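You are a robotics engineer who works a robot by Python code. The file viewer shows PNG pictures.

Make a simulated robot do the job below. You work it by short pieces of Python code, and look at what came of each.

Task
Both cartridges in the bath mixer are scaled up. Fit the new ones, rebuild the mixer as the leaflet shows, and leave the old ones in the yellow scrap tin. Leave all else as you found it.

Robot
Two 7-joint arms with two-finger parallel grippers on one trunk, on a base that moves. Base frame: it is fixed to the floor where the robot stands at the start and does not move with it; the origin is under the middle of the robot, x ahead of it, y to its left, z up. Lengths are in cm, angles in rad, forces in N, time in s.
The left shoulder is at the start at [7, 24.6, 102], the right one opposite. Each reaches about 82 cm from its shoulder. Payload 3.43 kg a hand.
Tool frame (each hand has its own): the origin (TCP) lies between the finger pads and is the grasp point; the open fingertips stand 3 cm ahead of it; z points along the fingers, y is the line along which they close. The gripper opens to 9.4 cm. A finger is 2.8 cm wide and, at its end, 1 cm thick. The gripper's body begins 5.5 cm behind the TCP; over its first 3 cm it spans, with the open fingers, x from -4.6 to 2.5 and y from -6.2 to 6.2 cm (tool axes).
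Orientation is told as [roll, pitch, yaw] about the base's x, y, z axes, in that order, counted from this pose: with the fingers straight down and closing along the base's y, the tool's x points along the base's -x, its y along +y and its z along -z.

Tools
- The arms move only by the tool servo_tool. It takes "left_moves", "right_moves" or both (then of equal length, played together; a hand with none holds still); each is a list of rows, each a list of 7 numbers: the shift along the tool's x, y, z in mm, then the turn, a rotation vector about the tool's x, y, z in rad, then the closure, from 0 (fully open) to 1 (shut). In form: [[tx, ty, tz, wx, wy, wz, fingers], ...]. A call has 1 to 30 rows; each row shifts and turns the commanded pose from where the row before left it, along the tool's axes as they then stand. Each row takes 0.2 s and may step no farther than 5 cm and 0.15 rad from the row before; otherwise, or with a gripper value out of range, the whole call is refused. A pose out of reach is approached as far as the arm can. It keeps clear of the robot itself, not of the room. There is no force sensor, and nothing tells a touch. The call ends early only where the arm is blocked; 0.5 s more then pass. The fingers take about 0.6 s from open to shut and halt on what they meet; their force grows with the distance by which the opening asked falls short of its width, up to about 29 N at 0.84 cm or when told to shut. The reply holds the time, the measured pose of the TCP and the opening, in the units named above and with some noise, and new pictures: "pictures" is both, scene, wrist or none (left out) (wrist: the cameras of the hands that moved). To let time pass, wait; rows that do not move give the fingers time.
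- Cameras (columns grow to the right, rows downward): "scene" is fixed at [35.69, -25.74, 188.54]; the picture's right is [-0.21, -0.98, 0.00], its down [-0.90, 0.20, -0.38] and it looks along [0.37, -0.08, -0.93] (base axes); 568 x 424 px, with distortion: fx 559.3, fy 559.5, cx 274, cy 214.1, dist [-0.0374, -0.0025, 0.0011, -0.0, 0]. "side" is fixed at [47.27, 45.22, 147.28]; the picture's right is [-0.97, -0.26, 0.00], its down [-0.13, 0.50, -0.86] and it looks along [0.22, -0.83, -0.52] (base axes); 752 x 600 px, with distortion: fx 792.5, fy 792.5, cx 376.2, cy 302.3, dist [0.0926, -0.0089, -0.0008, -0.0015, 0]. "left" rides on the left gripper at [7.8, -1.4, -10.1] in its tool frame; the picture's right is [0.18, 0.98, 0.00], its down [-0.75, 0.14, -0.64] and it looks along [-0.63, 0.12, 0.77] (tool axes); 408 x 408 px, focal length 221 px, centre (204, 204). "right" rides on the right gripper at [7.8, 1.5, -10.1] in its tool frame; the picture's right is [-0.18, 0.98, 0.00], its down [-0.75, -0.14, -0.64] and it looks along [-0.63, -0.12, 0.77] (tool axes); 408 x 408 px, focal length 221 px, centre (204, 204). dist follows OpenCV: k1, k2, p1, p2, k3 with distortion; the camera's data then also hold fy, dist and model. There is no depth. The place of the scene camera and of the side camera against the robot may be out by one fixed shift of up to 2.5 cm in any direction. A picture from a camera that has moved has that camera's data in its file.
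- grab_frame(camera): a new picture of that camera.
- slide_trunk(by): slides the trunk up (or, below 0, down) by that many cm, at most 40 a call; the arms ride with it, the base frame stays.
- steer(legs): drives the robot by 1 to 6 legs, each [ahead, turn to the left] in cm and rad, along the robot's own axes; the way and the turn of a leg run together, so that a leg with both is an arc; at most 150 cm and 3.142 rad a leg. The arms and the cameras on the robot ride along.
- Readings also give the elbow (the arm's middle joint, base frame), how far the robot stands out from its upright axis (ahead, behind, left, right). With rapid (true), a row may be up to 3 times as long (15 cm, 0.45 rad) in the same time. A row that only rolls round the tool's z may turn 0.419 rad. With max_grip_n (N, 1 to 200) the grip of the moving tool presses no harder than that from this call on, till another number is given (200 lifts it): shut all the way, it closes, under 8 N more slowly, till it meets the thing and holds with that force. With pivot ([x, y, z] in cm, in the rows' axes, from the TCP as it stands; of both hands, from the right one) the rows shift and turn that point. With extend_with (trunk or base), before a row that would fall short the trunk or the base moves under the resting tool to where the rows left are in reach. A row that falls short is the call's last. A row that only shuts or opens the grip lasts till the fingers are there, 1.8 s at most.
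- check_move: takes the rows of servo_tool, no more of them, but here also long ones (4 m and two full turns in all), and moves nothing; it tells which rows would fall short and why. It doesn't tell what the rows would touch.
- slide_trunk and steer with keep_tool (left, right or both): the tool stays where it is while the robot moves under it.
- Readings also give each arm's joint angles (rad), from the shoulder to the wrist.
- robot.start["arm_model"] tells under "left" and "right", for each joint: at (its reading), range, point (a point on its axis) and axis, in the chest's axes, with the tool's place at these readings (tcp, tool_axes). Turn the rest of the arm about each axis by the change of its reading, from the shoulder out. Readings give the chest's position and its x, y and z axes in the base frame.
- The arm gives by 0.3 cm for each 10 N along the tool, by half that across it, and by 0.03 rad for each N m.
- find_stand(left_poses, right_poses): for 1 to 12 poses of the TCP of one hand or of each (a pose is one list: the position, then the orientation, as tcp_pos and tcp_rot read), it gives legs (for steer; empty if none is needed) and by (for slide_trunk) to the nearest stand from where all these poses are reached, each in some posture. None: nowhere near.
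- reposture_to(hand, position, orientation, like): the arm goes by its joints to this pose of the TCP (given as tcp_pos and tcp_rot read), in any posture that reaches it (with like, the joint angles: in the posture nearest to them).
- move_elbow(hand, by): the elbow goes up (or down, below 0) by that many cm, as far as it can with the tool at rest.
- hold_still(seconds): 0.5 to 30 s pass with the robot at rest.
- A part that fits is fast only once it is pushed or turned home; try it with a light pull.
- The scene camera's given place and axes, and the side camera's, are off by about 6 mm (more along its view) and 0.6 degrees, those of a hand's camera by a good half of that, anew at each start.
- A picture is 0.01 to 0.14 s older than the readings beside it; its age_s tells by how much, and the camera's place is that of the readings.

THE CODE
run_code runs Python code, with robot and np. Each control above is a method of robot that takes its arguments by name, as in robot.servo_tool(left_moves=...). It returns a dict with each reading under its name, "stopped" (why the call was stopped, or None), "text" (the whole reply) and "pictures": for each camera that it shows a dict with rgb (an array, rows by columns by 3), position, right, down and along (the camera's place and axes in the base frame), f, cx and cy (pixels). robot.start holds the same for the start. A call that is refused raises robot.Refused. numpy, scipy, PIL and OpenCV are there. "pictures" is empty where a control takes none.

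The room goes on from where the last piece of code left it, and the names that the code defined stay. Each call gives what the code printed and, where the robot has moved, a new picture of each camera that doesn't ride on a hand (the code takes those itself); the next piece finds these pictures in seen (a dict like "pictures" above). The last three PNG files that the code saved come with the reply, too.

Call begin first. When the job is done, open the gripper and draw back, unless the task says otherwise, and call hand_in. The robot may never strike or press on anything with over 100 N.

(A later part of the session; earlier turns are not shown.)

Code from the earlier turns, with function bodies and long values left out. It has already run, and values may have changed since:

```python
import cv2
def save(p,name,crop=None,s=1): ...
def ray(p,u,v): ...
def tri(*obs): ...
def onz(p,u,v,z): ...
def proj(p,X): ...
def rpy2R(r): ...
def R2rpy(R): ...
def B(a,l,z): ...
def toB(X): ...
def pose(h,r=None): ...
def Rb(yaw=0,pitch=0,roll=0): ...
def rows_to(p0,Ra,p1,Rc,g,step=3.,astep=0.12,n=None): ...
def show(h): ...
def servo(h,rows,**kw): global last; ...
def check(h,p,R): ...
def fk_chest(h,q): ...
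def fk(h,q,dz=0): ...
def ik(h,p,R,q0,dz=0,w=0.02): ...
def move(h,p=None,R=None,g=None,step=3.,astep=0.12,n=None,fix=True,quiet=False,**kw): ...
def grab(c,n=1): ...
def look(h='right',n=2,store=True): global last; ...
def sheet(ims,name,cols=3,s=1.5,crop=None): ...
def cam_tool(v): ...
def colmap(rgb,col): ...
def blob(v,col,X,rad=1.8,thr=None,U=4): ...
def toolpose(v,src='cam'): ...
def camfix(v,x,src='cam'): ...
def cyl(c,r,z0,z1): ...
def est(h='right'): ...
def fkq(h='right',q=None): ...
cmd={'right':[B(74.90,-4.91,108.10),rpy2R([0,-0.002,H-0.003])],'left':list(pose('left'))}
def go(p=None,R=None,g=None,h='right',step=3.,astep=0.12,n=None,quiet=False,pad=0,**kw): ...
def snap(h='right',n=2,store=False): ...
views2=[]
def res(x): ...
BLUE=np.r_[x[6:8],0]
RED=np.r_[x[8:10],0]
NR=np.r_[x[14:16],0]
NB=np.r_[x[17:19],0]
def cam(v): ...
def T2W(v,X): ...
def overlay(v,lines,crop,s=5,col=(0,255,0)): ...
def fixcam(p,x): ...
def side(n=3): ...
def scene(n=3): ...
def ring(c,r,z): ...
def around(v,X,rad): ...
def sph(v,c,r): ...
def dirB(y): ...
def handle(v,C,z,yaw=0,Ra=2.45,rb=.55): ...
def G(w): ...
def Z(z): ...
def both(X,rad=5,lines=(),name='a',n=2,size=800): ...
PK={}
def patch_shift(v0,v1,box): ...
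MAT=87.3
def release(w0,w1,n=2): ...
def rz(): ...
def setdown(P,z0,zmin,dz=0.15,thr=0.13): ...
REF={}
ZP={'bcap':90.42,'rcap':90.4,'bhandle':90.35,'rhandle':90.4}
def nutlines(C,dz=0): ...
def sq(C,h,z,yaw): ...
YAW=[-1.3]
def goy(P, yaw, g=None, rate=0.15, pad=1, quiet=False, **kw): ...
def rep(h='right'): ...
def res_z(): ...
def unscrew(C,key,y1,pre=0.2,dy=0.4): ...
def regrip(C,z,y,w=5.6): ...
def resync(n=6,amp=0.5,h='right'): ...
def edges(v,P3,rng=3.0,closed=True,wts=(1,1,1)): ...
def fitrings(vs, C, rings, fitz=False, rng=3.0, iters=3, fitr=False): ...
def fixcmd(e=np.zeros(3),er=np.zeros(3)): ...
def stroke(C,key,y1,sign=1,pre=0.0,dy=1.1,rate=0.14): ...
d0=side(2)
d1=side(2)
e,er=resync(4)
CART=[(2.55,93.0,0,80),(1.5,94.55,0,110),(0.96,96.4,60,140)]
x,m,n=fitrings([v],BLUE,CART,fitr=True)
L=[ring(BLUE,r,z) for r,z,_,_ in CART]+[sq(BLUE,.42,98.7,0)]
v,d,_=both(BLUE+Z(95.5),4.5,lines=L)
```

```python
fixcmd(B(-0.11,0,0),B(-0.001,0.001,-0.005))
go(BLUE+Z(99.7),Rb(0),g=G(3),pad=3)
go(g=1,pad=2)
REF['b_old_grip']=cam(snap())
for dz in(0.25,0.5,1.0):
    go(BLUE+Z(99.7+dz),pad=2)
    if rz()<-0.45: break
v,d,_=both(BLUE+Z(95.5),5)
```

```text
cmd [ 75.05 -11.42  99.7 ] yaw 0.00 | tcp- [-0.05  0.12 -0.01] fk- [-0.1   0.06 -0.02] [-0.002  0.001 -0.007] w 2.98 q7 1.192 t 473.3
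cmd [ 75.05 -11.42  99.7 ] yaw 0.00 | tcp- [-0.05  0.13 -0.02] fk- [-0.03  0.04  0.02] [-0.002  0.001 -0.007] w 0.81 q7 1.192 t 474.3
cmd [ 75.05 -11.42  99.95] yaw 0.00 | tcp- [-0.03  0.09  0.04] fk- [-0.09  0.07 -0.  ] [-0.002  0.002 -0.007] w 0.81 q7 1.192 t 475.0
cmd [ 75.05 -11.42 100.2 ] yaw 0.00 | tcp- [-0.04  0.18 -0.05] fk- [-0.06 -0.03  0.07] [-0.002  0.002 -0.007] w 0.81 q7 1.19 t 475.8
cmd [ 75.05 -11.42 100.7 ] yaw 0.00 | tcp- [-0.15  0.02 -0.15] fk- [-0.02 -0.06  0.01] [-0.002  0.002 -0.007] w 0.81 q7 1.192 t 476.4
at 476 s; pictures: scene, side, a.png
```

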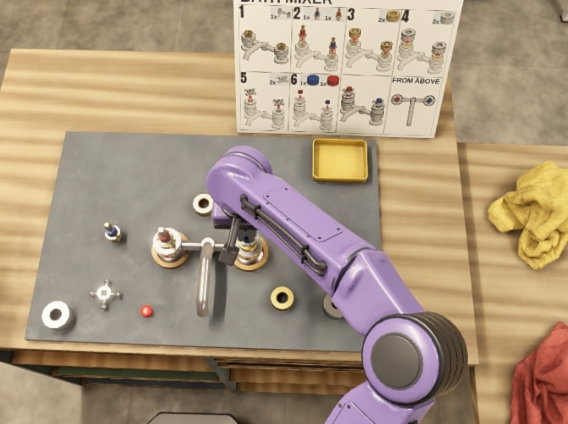

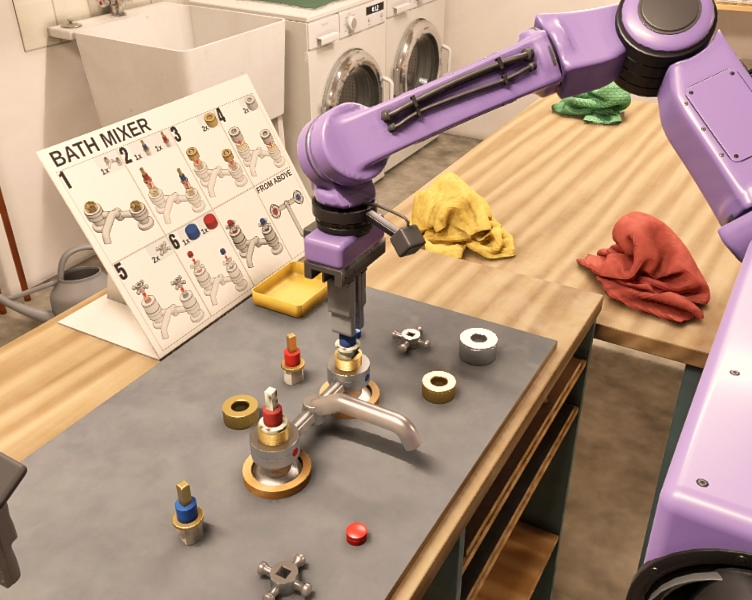

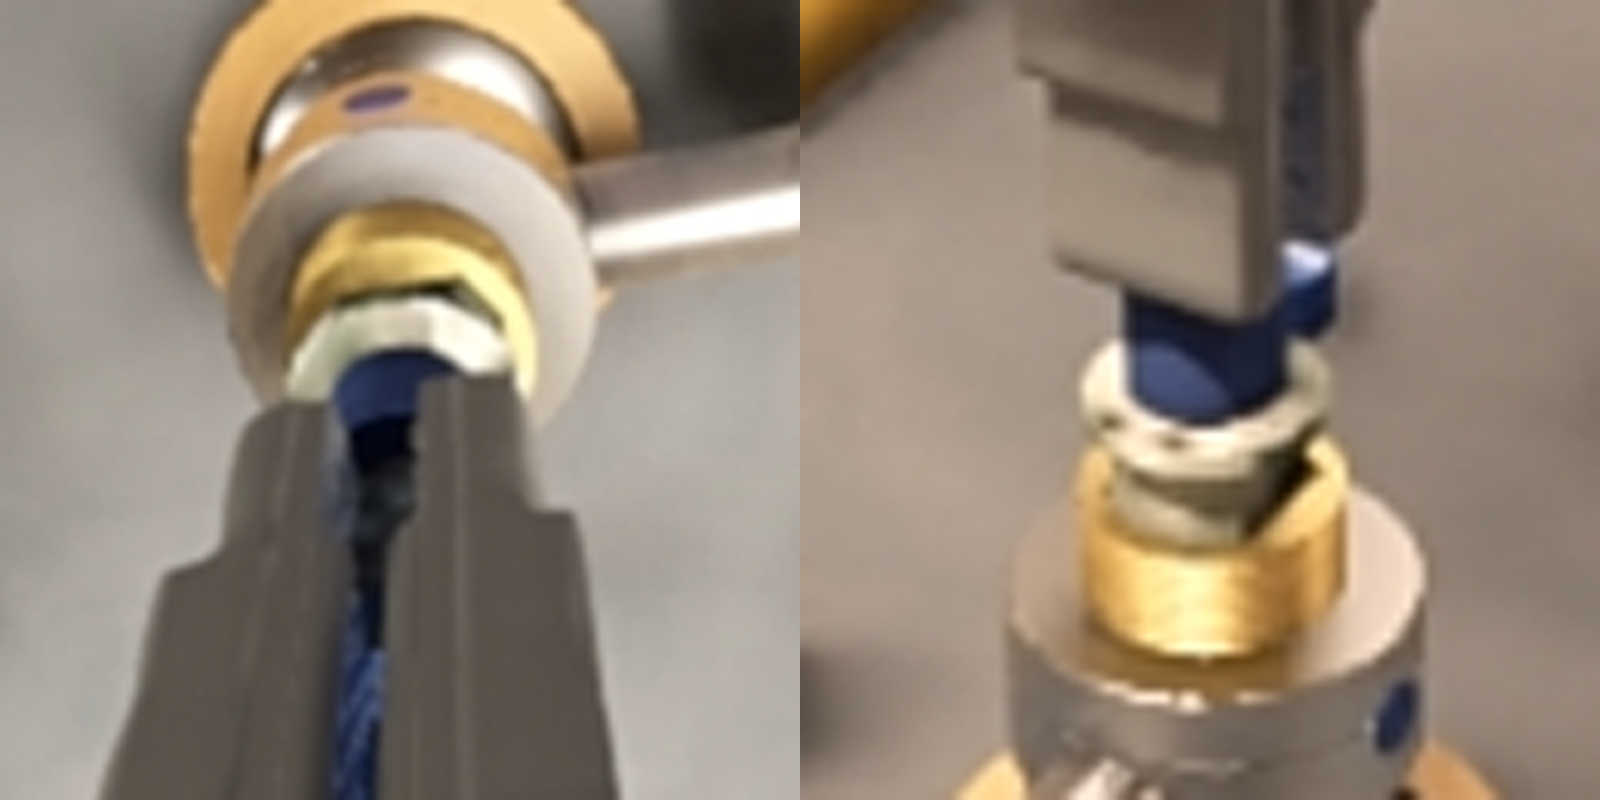

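```python
go(BLUE+Z(101.7),step=.4,pad=1);go(BLUE+Z(102.7),step=.4,pad=3)
v,d,im1=both(BLUE+Z(95.5),5,name=None,size=700);REF['b_old_above']=(v,d)
go(BLUE+Z(106),step=1,pad=3)
v,d,im2=both(BLUE+Z(96.5),5,name=None,size=700);REF['b_old_above2']=(v,d)
save(np.vstack([im1,im2]),'a')
```

```text
cmd [ 75.05 -11.42 101.7 ] yaw 0.00 | tcp- [ 0.04 -0.03 -0.09] fk- [-0.04 -0.08 -0.07] [ 0.     0.002 -0.007] w 0.81 q7 1.189 t 477.4
cmd [ 75.05 -11.42 102.7 ] yaw 0.00 | tcp- [-0.03 -0.13 -0.09] fk- [-0.01 -0.07 -0.04] [-0.002  0.001 -0.007] w 0.81 q7 1.204 t 478.7
cmd [ 75.05 -11.42 106.  ] yaw 0.00 | tcp- [-0.05 -0.07 -0.05] fk- [-0.08 -0.03 -0.16] [-0.002  0.001 -0.007] w 0.81 q7 1.206 t 480.2
at 480 s; pictures: scene, side, a.png
```

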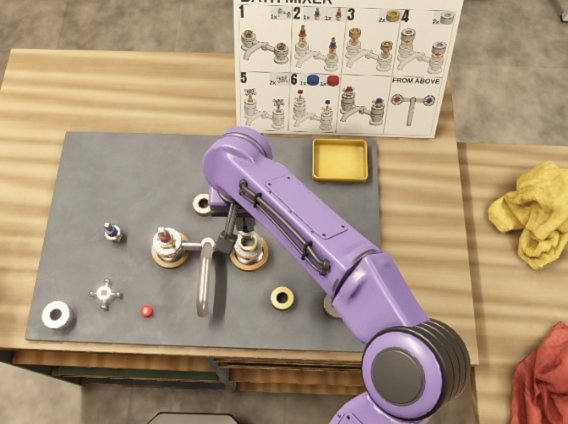

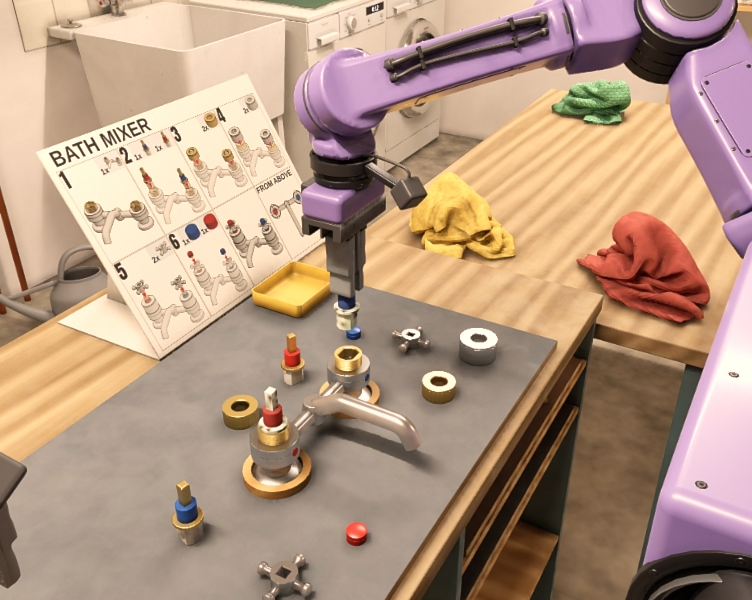

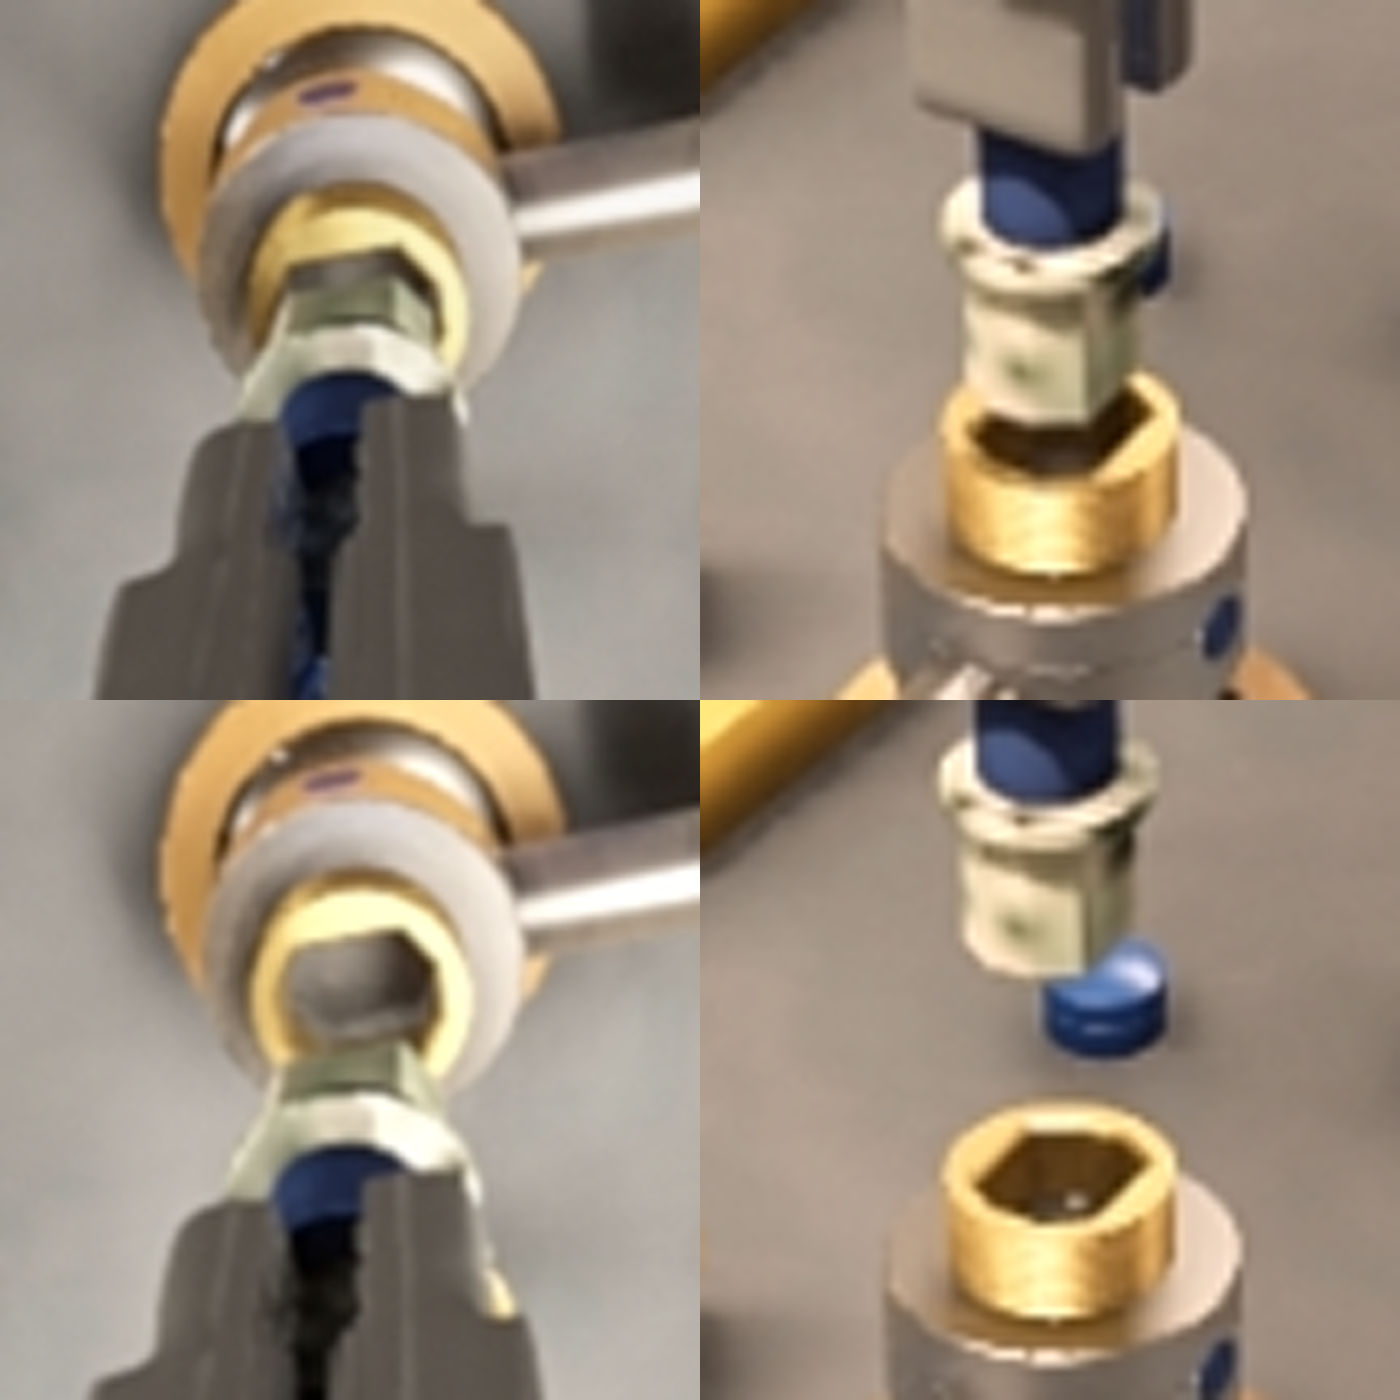

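```python
PK['bold']=B(61,-11.4,0)
go(PK['bold']+Z(106))
zc=setdown(PK['bold'],95.3,94.8)
ZP['bold']=min(zc,cmd['right'][0][2]+.15)-0.03
go(PK['bold']+Z(ZP['bold']),pad=1,quiet=True);release(0.9,3)
REF['bold_parked']=cam(snap())
go(PK['bold']+Z(99),step=1,quiet=True);go(PK['bold']+Z(105),quiet=True)
go(BLUE+B(5.5,-1.2,104),g=0,quiet=True);go(BLUE+B(5.5,-1.2,98.5),pad=4)
v=cam(snap(n=4));REF['bsock_top']=v
def rect(v,C,z,half=3,n=900,yaw=0):
    # top view of plane z: up = ahead, right = robot's right
    g=np.linspace(half,-half,n);A,L=np.meshgrid(g,g,indexing='ij')
    X=C*[1,1,0]+Z(z)+A.reshape(-1,1)*dirB(yaw)+L.reshape(-1,1)*dirB(yaw+np.pi/2)
    uv=proj(v,X).astype(np.float32).reshape(n,n,2)
    im=cv2.remap(v['rgb'],uv[...,0],uv[...,1],cv2.INTER_CUBIC)
    for k in range(-int(half),int(half)+1):
        c=int(round((half-k)/(2*half)*(n-1)))
        for j in range(-int(half),int(half)+1):
            cv2.circle(im,(c,int(round((half-j)/(2*half)*(n-1)))),2,(0,255,0),-1)
    return im
save(rect(v,BLUE,94.3),'a')
save(overlay(v,[],around(v,BLUE+Z(94),4),6),'b')
```

```text
cmd [ 61.  -11.4 106. ] yaw 0.00 | tcp- [ 0.14  0.05 -0.22] fk- [ 0.03 -0.04 -0.24] [-0.002  0.001 -0.007] w 0.81 q7 1.459 t 481.8
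setdown [-0.02 -0.11 -0.03  0.02  0.08  0.2 ] cmd z 94.85 contact ~ 95.12
cmd [ 61.   -11.4   94.97] yaw 0.00 | tcp- [-0.02 -0.   -0.16] fk- [-0.02 -0.03 -0.07] [ 0.002  0.001 -0.007] w 3.01 q7 1.478 t 489.8
cmd [ 80.55 -12.62  98.5 ] yaw 0.00 | tcp- [0.01 0.11 0.01] fk- [-0.11 -0.01 -0.01] [ 0.002  0.001 -0.005] w 9.36 q7 1.089 t 495.5
at 496 s; pictures: scene, side, a.png, b.png
```

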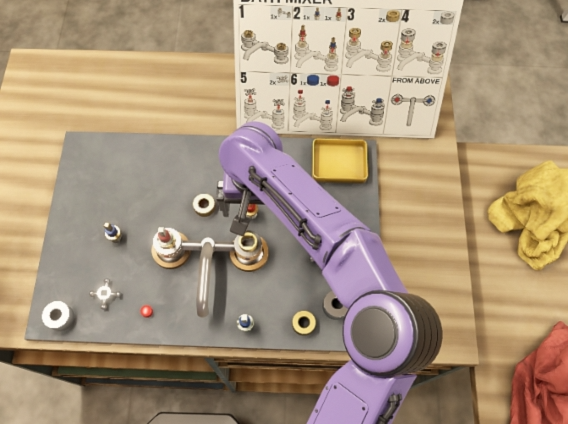

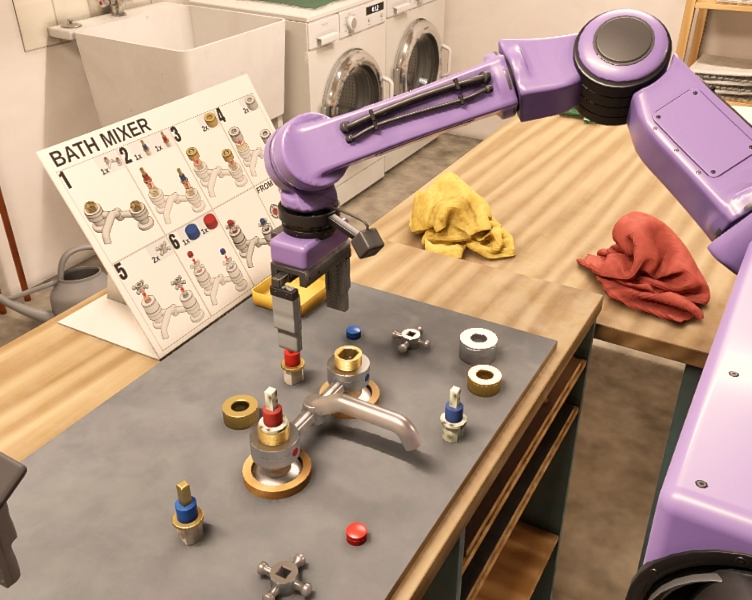

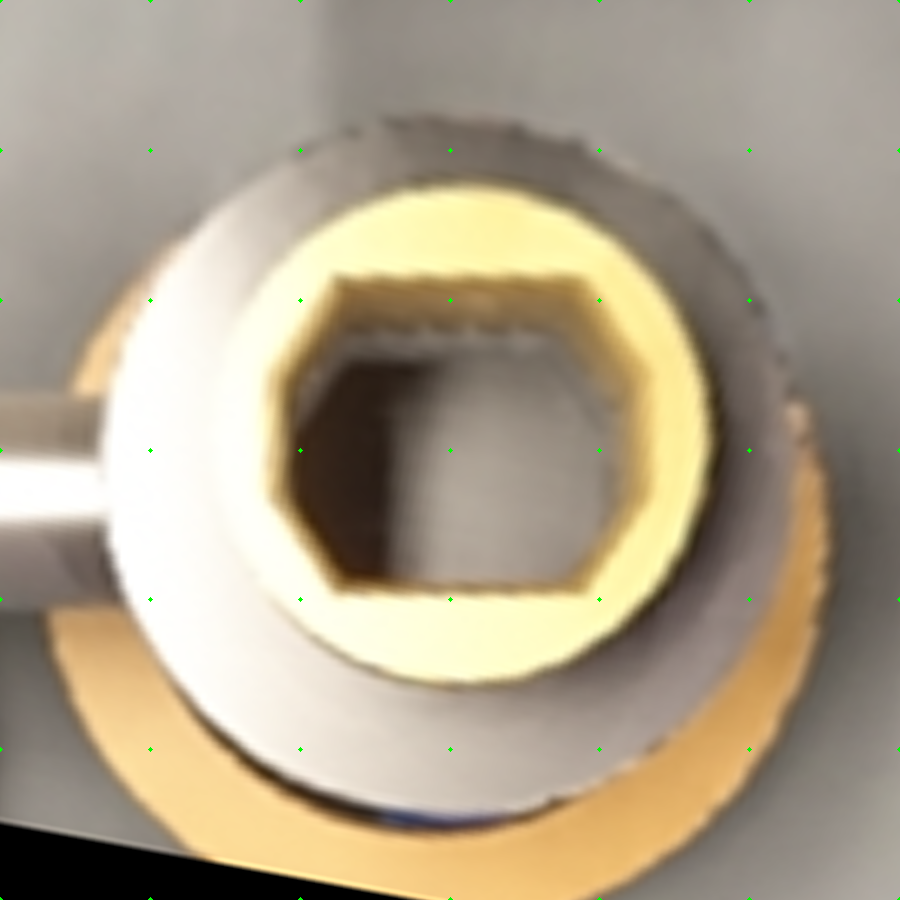

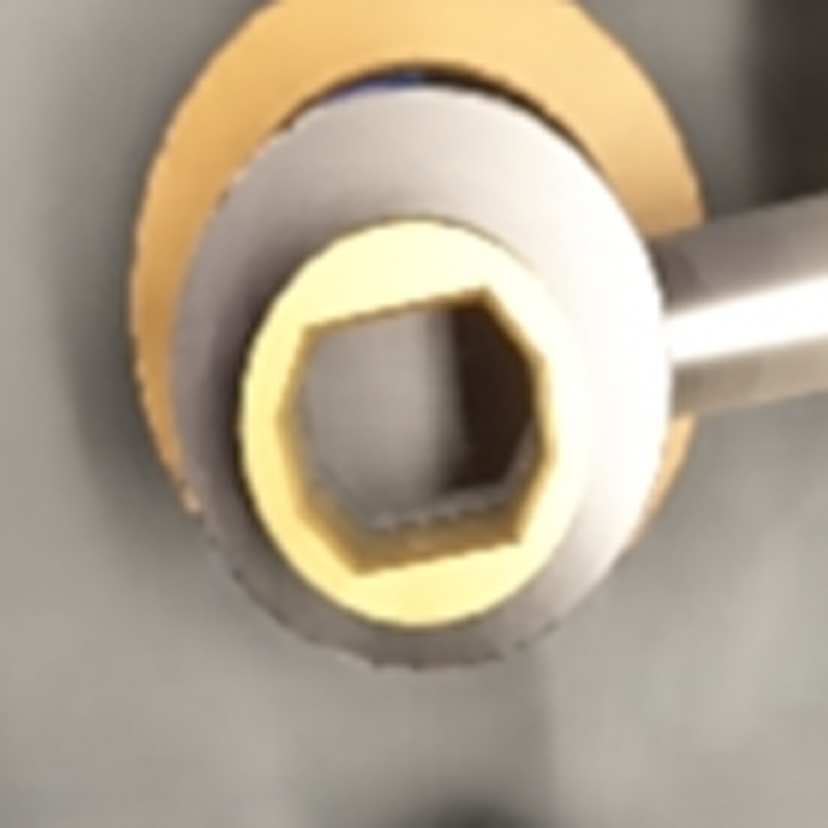

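```python
s=scene(3);d=side(3)
print('nut now',toB(onz(s,303.5,321.5,89.3)),toB(onz(d,484,374.5,89.3)))
sheet([REF['b_old_above2'][0],REF['bold_parked']],'a',2,2)
save(overlay(d,[ring(PK['bnut'],2.05,89.3),ring(PK['bshroud'],2.4,90)],(380,300,540,460),6),'b')
```

```text
nut now [ 61.72 -21.91  89.3 ] [ 61.64 -22.51  89.3 ]
at 496 s; pictures: a.png, b.png
```

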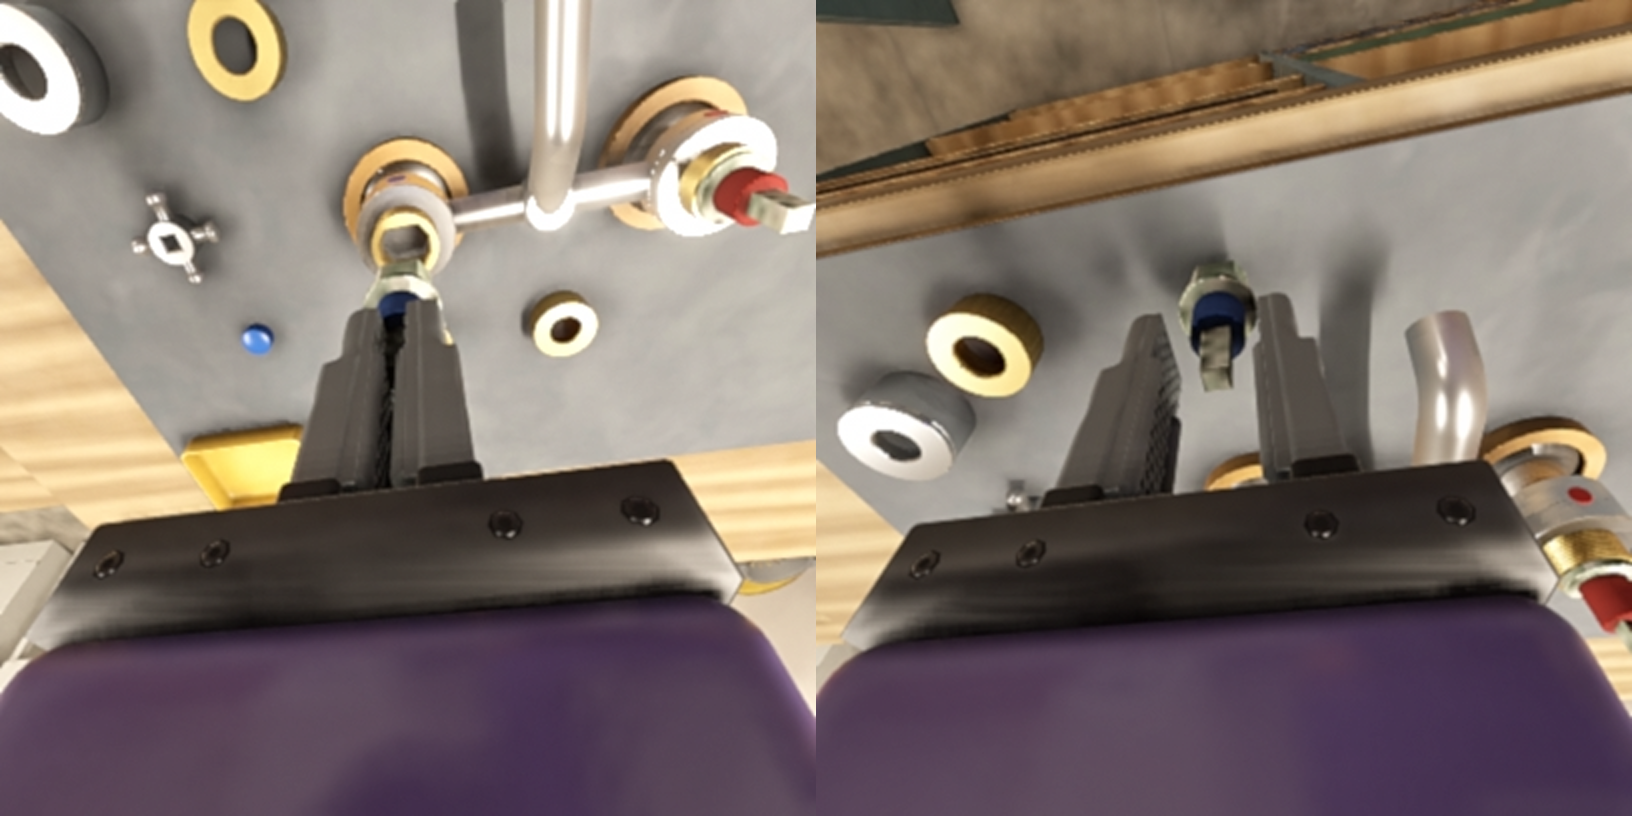

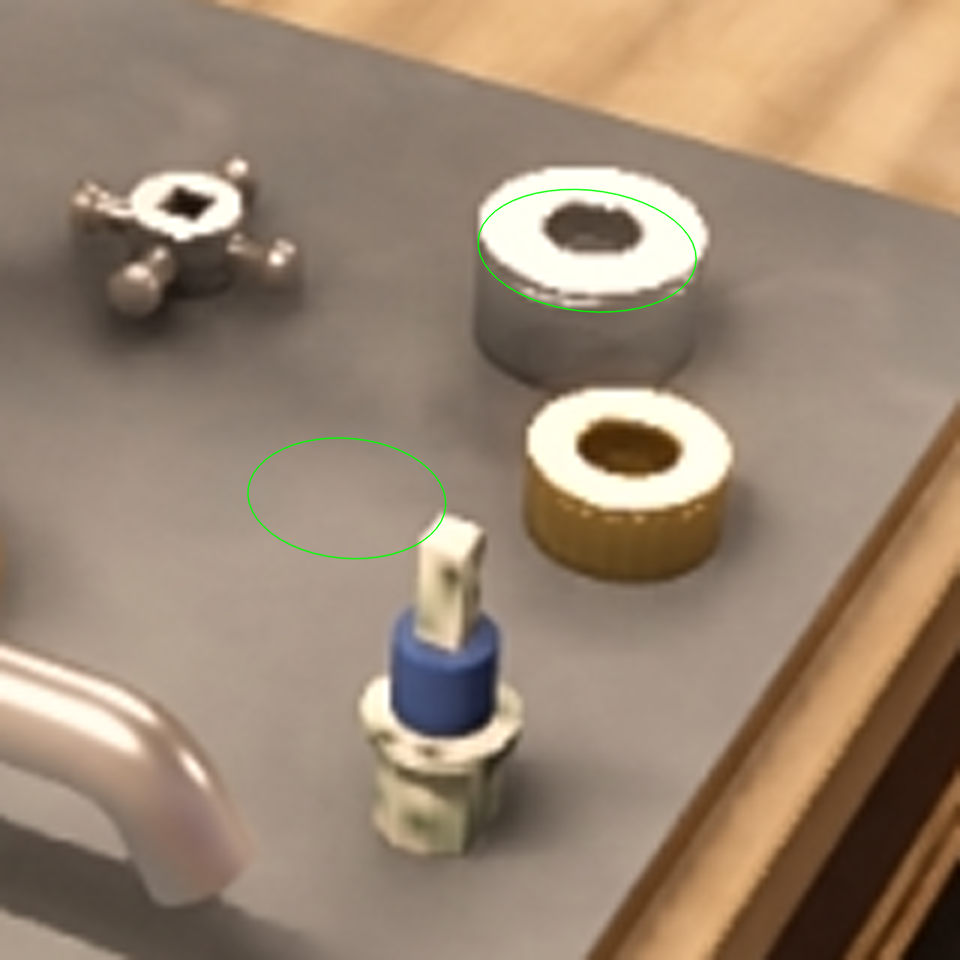

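```python
go(BLUE+B(5.5,-1.2,105),quiet=True)
go(RED+Z(105),g=G(3.5),quiet=True);go(RED+Z(99.7),step=1.5,pad=4)
CART=[(2.57,93.0,0,80),(1.46,94.55,0,110),(0.99,96.4,60,140)]
v=cam(snap());x,m,n=fitrings([v],RED,CART);print(toB(x[:3]),m,n)
assert np.linalg.norm(x[:2])<0.3
Pr=RED+x[:3]*[1,1,0]
go(Pr+Z(99.7),pad=2)
go(g=1,pad=2)
for dz in(0.25,0.5,1.0):
    go(Pr+Z(99.7+dz),pad=2)
    assert rz()>-0.45
go(Pr+Z(101.7),step=.4,pad=1);go(Pr+Z(102.7),step=.4,pad=3)
v,d,im1=both(RED+Z(95.5),5,name=None,size=700);REF['r_old_above']=(v,d)
go(Pr+Z(106),step=1,pad=3)
save(im1,'a')
```

```text
cmd [75.11  3.58 99.7 ] yaw 0.00 | tcp- [-0.06  0.13  0.06] fk- [-0.06 -0.01  0.08] [ 0.001 -0.    -0.001] w 3.46 q7 1.354 t 500.0
[-0.   -0.07 -0.  ] 0.3984532263413251 75
cmd [75.11  3.51 99.7 ] yaw 0.00 | tcp- [-0.    0.03 -0.01] fk- [-0.07  0.    0.04] [ 0.001 -0.    -0.001] w 3.46 q7 1.353 t 500.7
cmd [75.11  3.51 99.7 ] yaw 0.00 | tcp- [ 0.01  0.05 -0.01] fk- [-0.   -0.    0.08] [ 0.001 -0.    -0.001] w 0.81 q7 1.353 t 501.9
cmd [75.11  3.51 99.95] yaw 0.00 | tcp- [-0.09  0.13 -0.06] fk- [-0.05 -0.01  0.01] [ 0.001 -0.002 -0.001] w 0.81 q7 1.354 t 502.6
cmd [ 75.11   3.51 100.2 ] yaw 0.00 | tcp- [ 0.    0.14 -0.04] fk- [-0.03  0.04  0.05] [ 0.001 -0.    -0.001] w 0.81 q7 1.353 t 503.3
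cmd [ 75.11   3.51 100.7 ] yaw 0.00 | tcp- [-0.05  0.06  0.13] fk- [-0.04 -0.04 -0.  ] [ 0.001 -0.    -0.001] w 0.81 q7 1.351 t 504.0
cmd [ 75.11   3.51 101.7 ] yaw 0.00 | tcp- [-0.05  0.08  0.12] fk- [-0.04 -0.03  0.02] [ 0.001 -0.002 -0.001] w 0.81 q7 1.354 t 505.0
cmd [ 75.11   3.51 102.7 ] yaw 0.00 | tcp- [ 0.07 -0.08 -0.09] fk- [ 0.06 -0.08  0.04] [ 0.001 -0.    -0.001] w 0.81 q7 1.353 t 506.2
cmd [ 75.11   3.51 106.  ] yaw 0.00 | tcp- [-0.15  0.03 -0.03] fk- [-0.17 -0.1   0.  ] [ 0.001 -0.    -0.001] w 0.81 q7 1.372 t 507.7
at 508 s; pictures: scene, side, a.png
```

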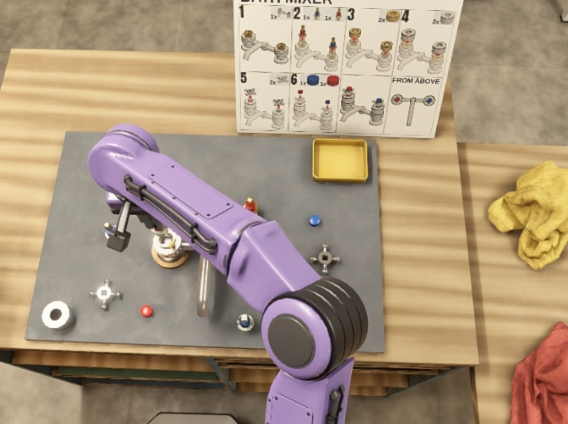

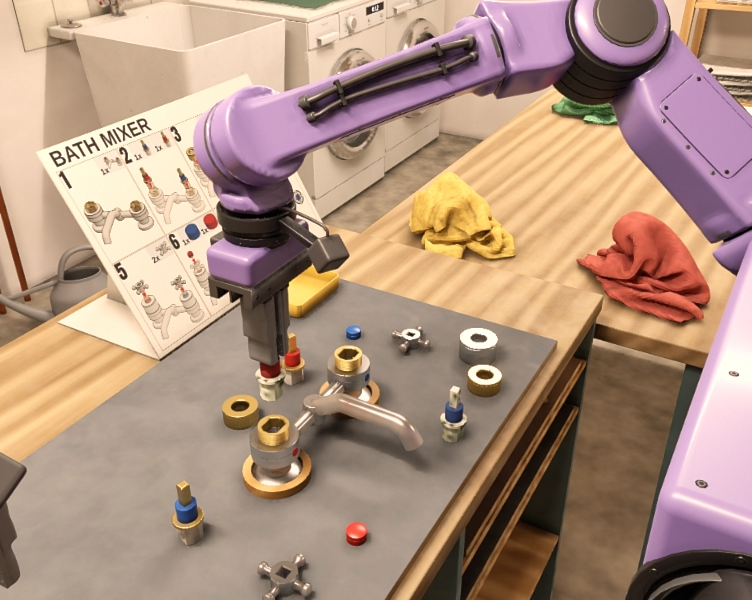

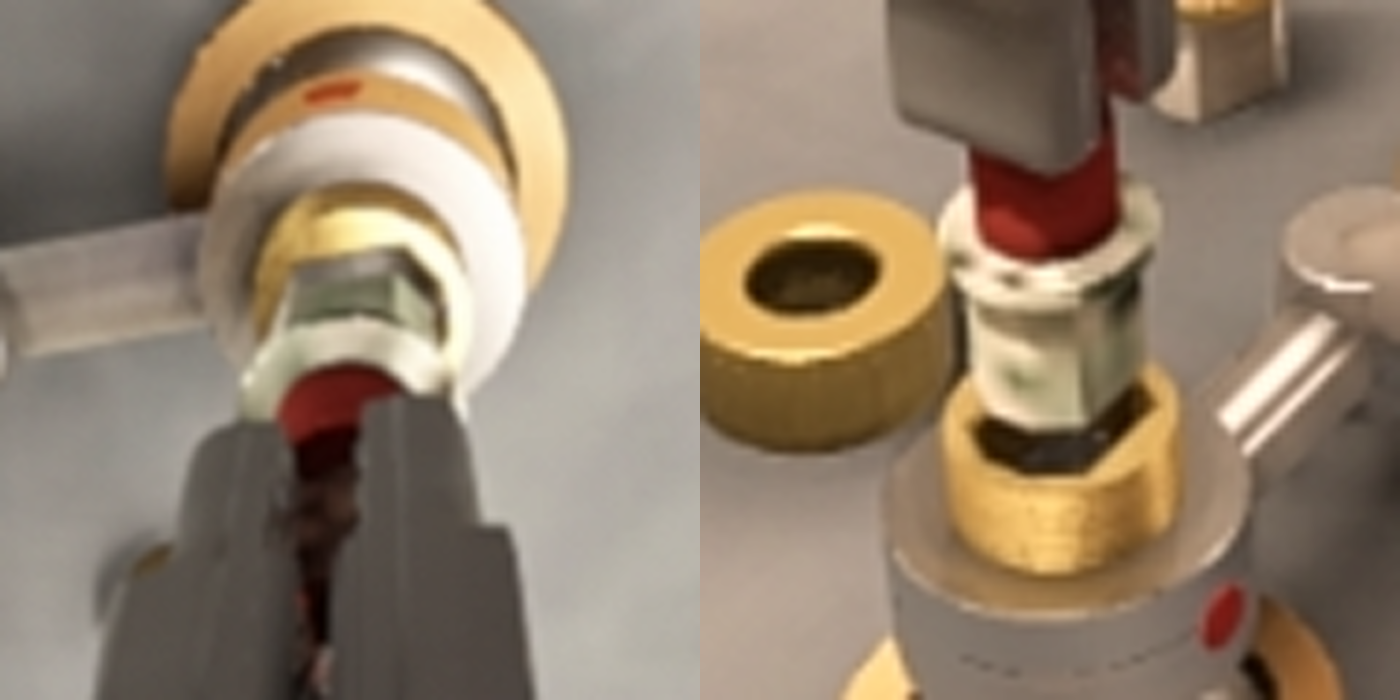

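```python
PK['rold']=B(68.5,-18,0)
go(PK['rold']+Z(106))
zc=setdown(PK['rold'],95.25,94.9)
ZP['rold']=95.03
go(PK['rold']+Z(ZP['rold']),pad=1,quiet=True);release(0.9,3)
go(PK['rold']+Z(99),step=1,quiet=True);go(PK['rold']+Z(105),quiet=True)
go(NR+Z(105),g=G(6),quiet=True)
NRV=[]
for yw in(0,0.8,1.57):
    go(NR+Z(99),Rb(yw),pad=4);NRV.append(cam(snap(n=3)))
ims=[rect(v,NR,94.15,1.5,600) for v in NRV]+[cv2.resize(overlay(v,[],around(v,NR+Z(91),3),8),(600,600)) for v in NRV]
sheet(ims,'a',3,1)
```

```text
cmd [ 68.5 -18.  106. ] yaw 0.00 | tcp- [ 0.    0.18 -0.3 ] fk- [-0.07  0.15 -0.15] [-0.001  0.001 -0.001] w 0.81 q7 1.265 t 509.9
setdown [-0.14 -0.03  0.04  0.08  0.23] cmd z 94.95 contact ~ 95.27
cmd [ 68.5  -18.    95.03] yaw 0.00 | tcp- [ 0.01 -0.08 -0.07] fk- [-0.08 -0.1   0.05] [ 0.001 -0.005 -0.002] w 3.02 q7 1.244 t 517.1
cmd [ 83.28 -11.4   99.  ] yaw 0.00 | tcp- [-0.22  0.1   0.12] fk- [-0.24 -0.    0.23] [ 0.002 -0.003 -0.002] w 6.02 q7 1.056 t 522.5
cmd [ 83.28 -11.4   99.  ] yaw 0.80 | tcp- [-0.14  0.02 -0.14] fk- [-0.12 -0.02 -0.  ] [0.004 0.001 0.001] w 6.02 q7 0.34 t 524.8
cmd [ 83.28 -11.4   99.  ] yaw 1.57 | tcp- [-0.15 -0.03 -0.16] fk- [-0.14 -0.11 -0.04] [ 0.001 -0.    -0.   ] w 6.02 q7 -0.349 t 527.1
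at 527 s; pictures: scene, side, a.png
```

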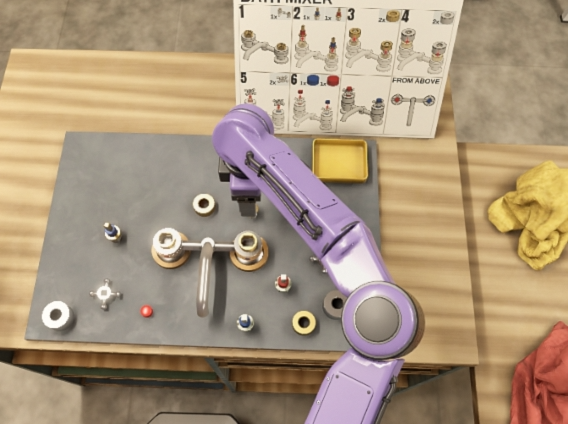

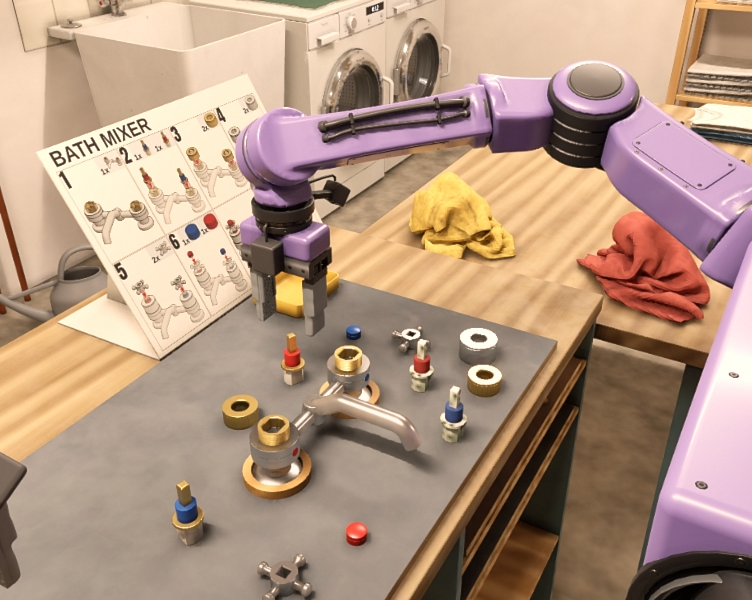

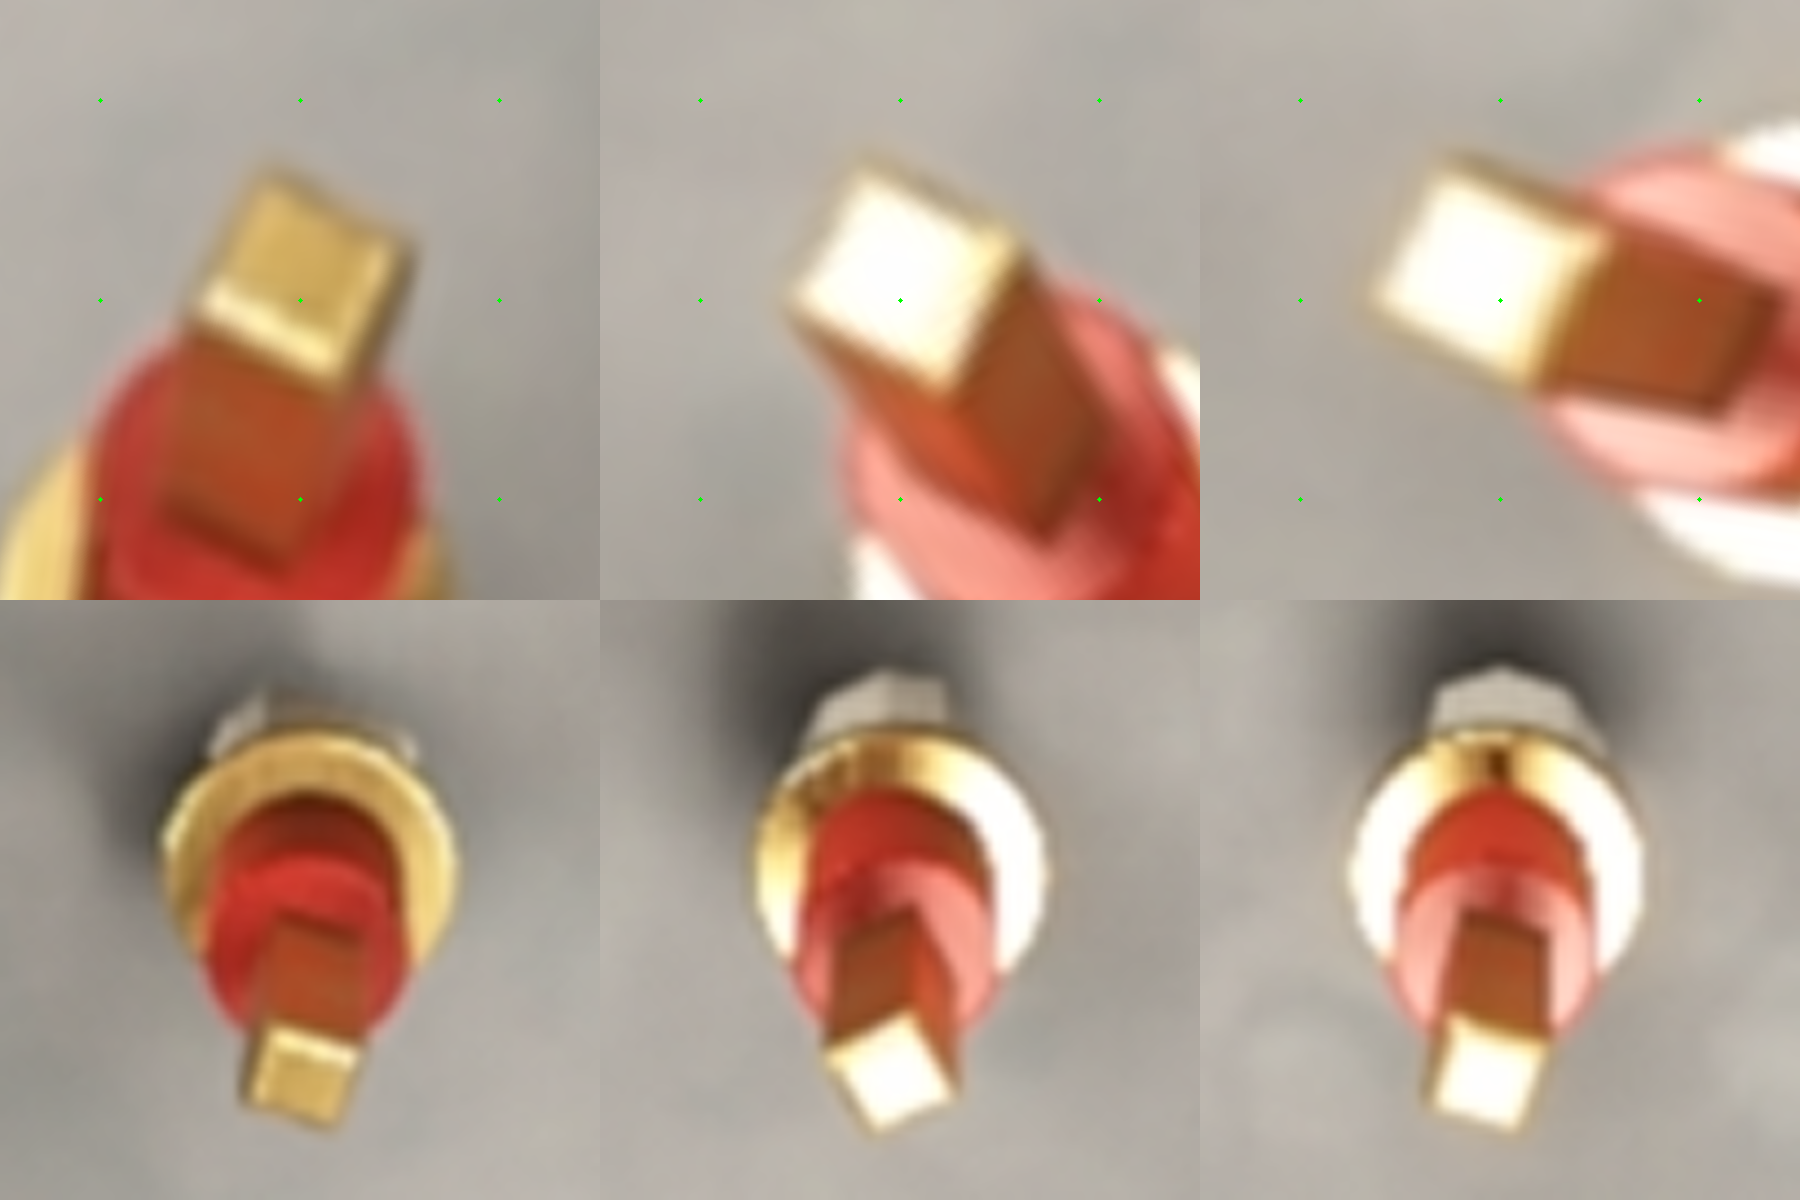

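```python
FOOT=np.array([(.95,.76),(.35,1.18),(-.35,1.18),(-.95,.76),(-.95,-.76),(-.35,-1.18),(.35,-1.18),(.95,-.76)])
def poly(C,pts,z,yaw): return C*[1,1,0]+Z(z)+np.outer(pts[:,0],dirB(yaw))+np.outer(pts[:,1],dirB(yaw+np.pi/2))
def cartlines(C,yaw,z0=MAT): return [poly(C,FOOT,z0,yaw),ring(C,1.46,z0+2.6),ring(C,.99,z0+4.5),sq(C,.42,z0+6.85,yaw)]
NR2=NR+B(0.13,0.02,0)
d=side(3)
ims=[cv2.resize(overlay(v,cartlines(NR2,-.47),around(v,NR+Z(91),3),8),(500,500),interpolation=cv2.INTER_AREA) for v in NRV]+[cv2.resize(overlay(d,cartlines(NR,-.47),around(d,NR+Z(91),4),8),(500,500))]
ims+=[rect(cam(views2[i]),NB,94.1,1.5,500) for i in(0,1,3,5)]
ims+=[cv2.resize(overlay(v,cartlines(NB,0.14),around(v,NB+Z(91),3.5),8),(500,500),interpolation=cv2.INTER_AREA) for v in [cam(views2[i]) for i in(1,3,5)]+[d]]
sheet(ims,'a',4,1)
```

```text
at 527 s; pictures: a.png
```

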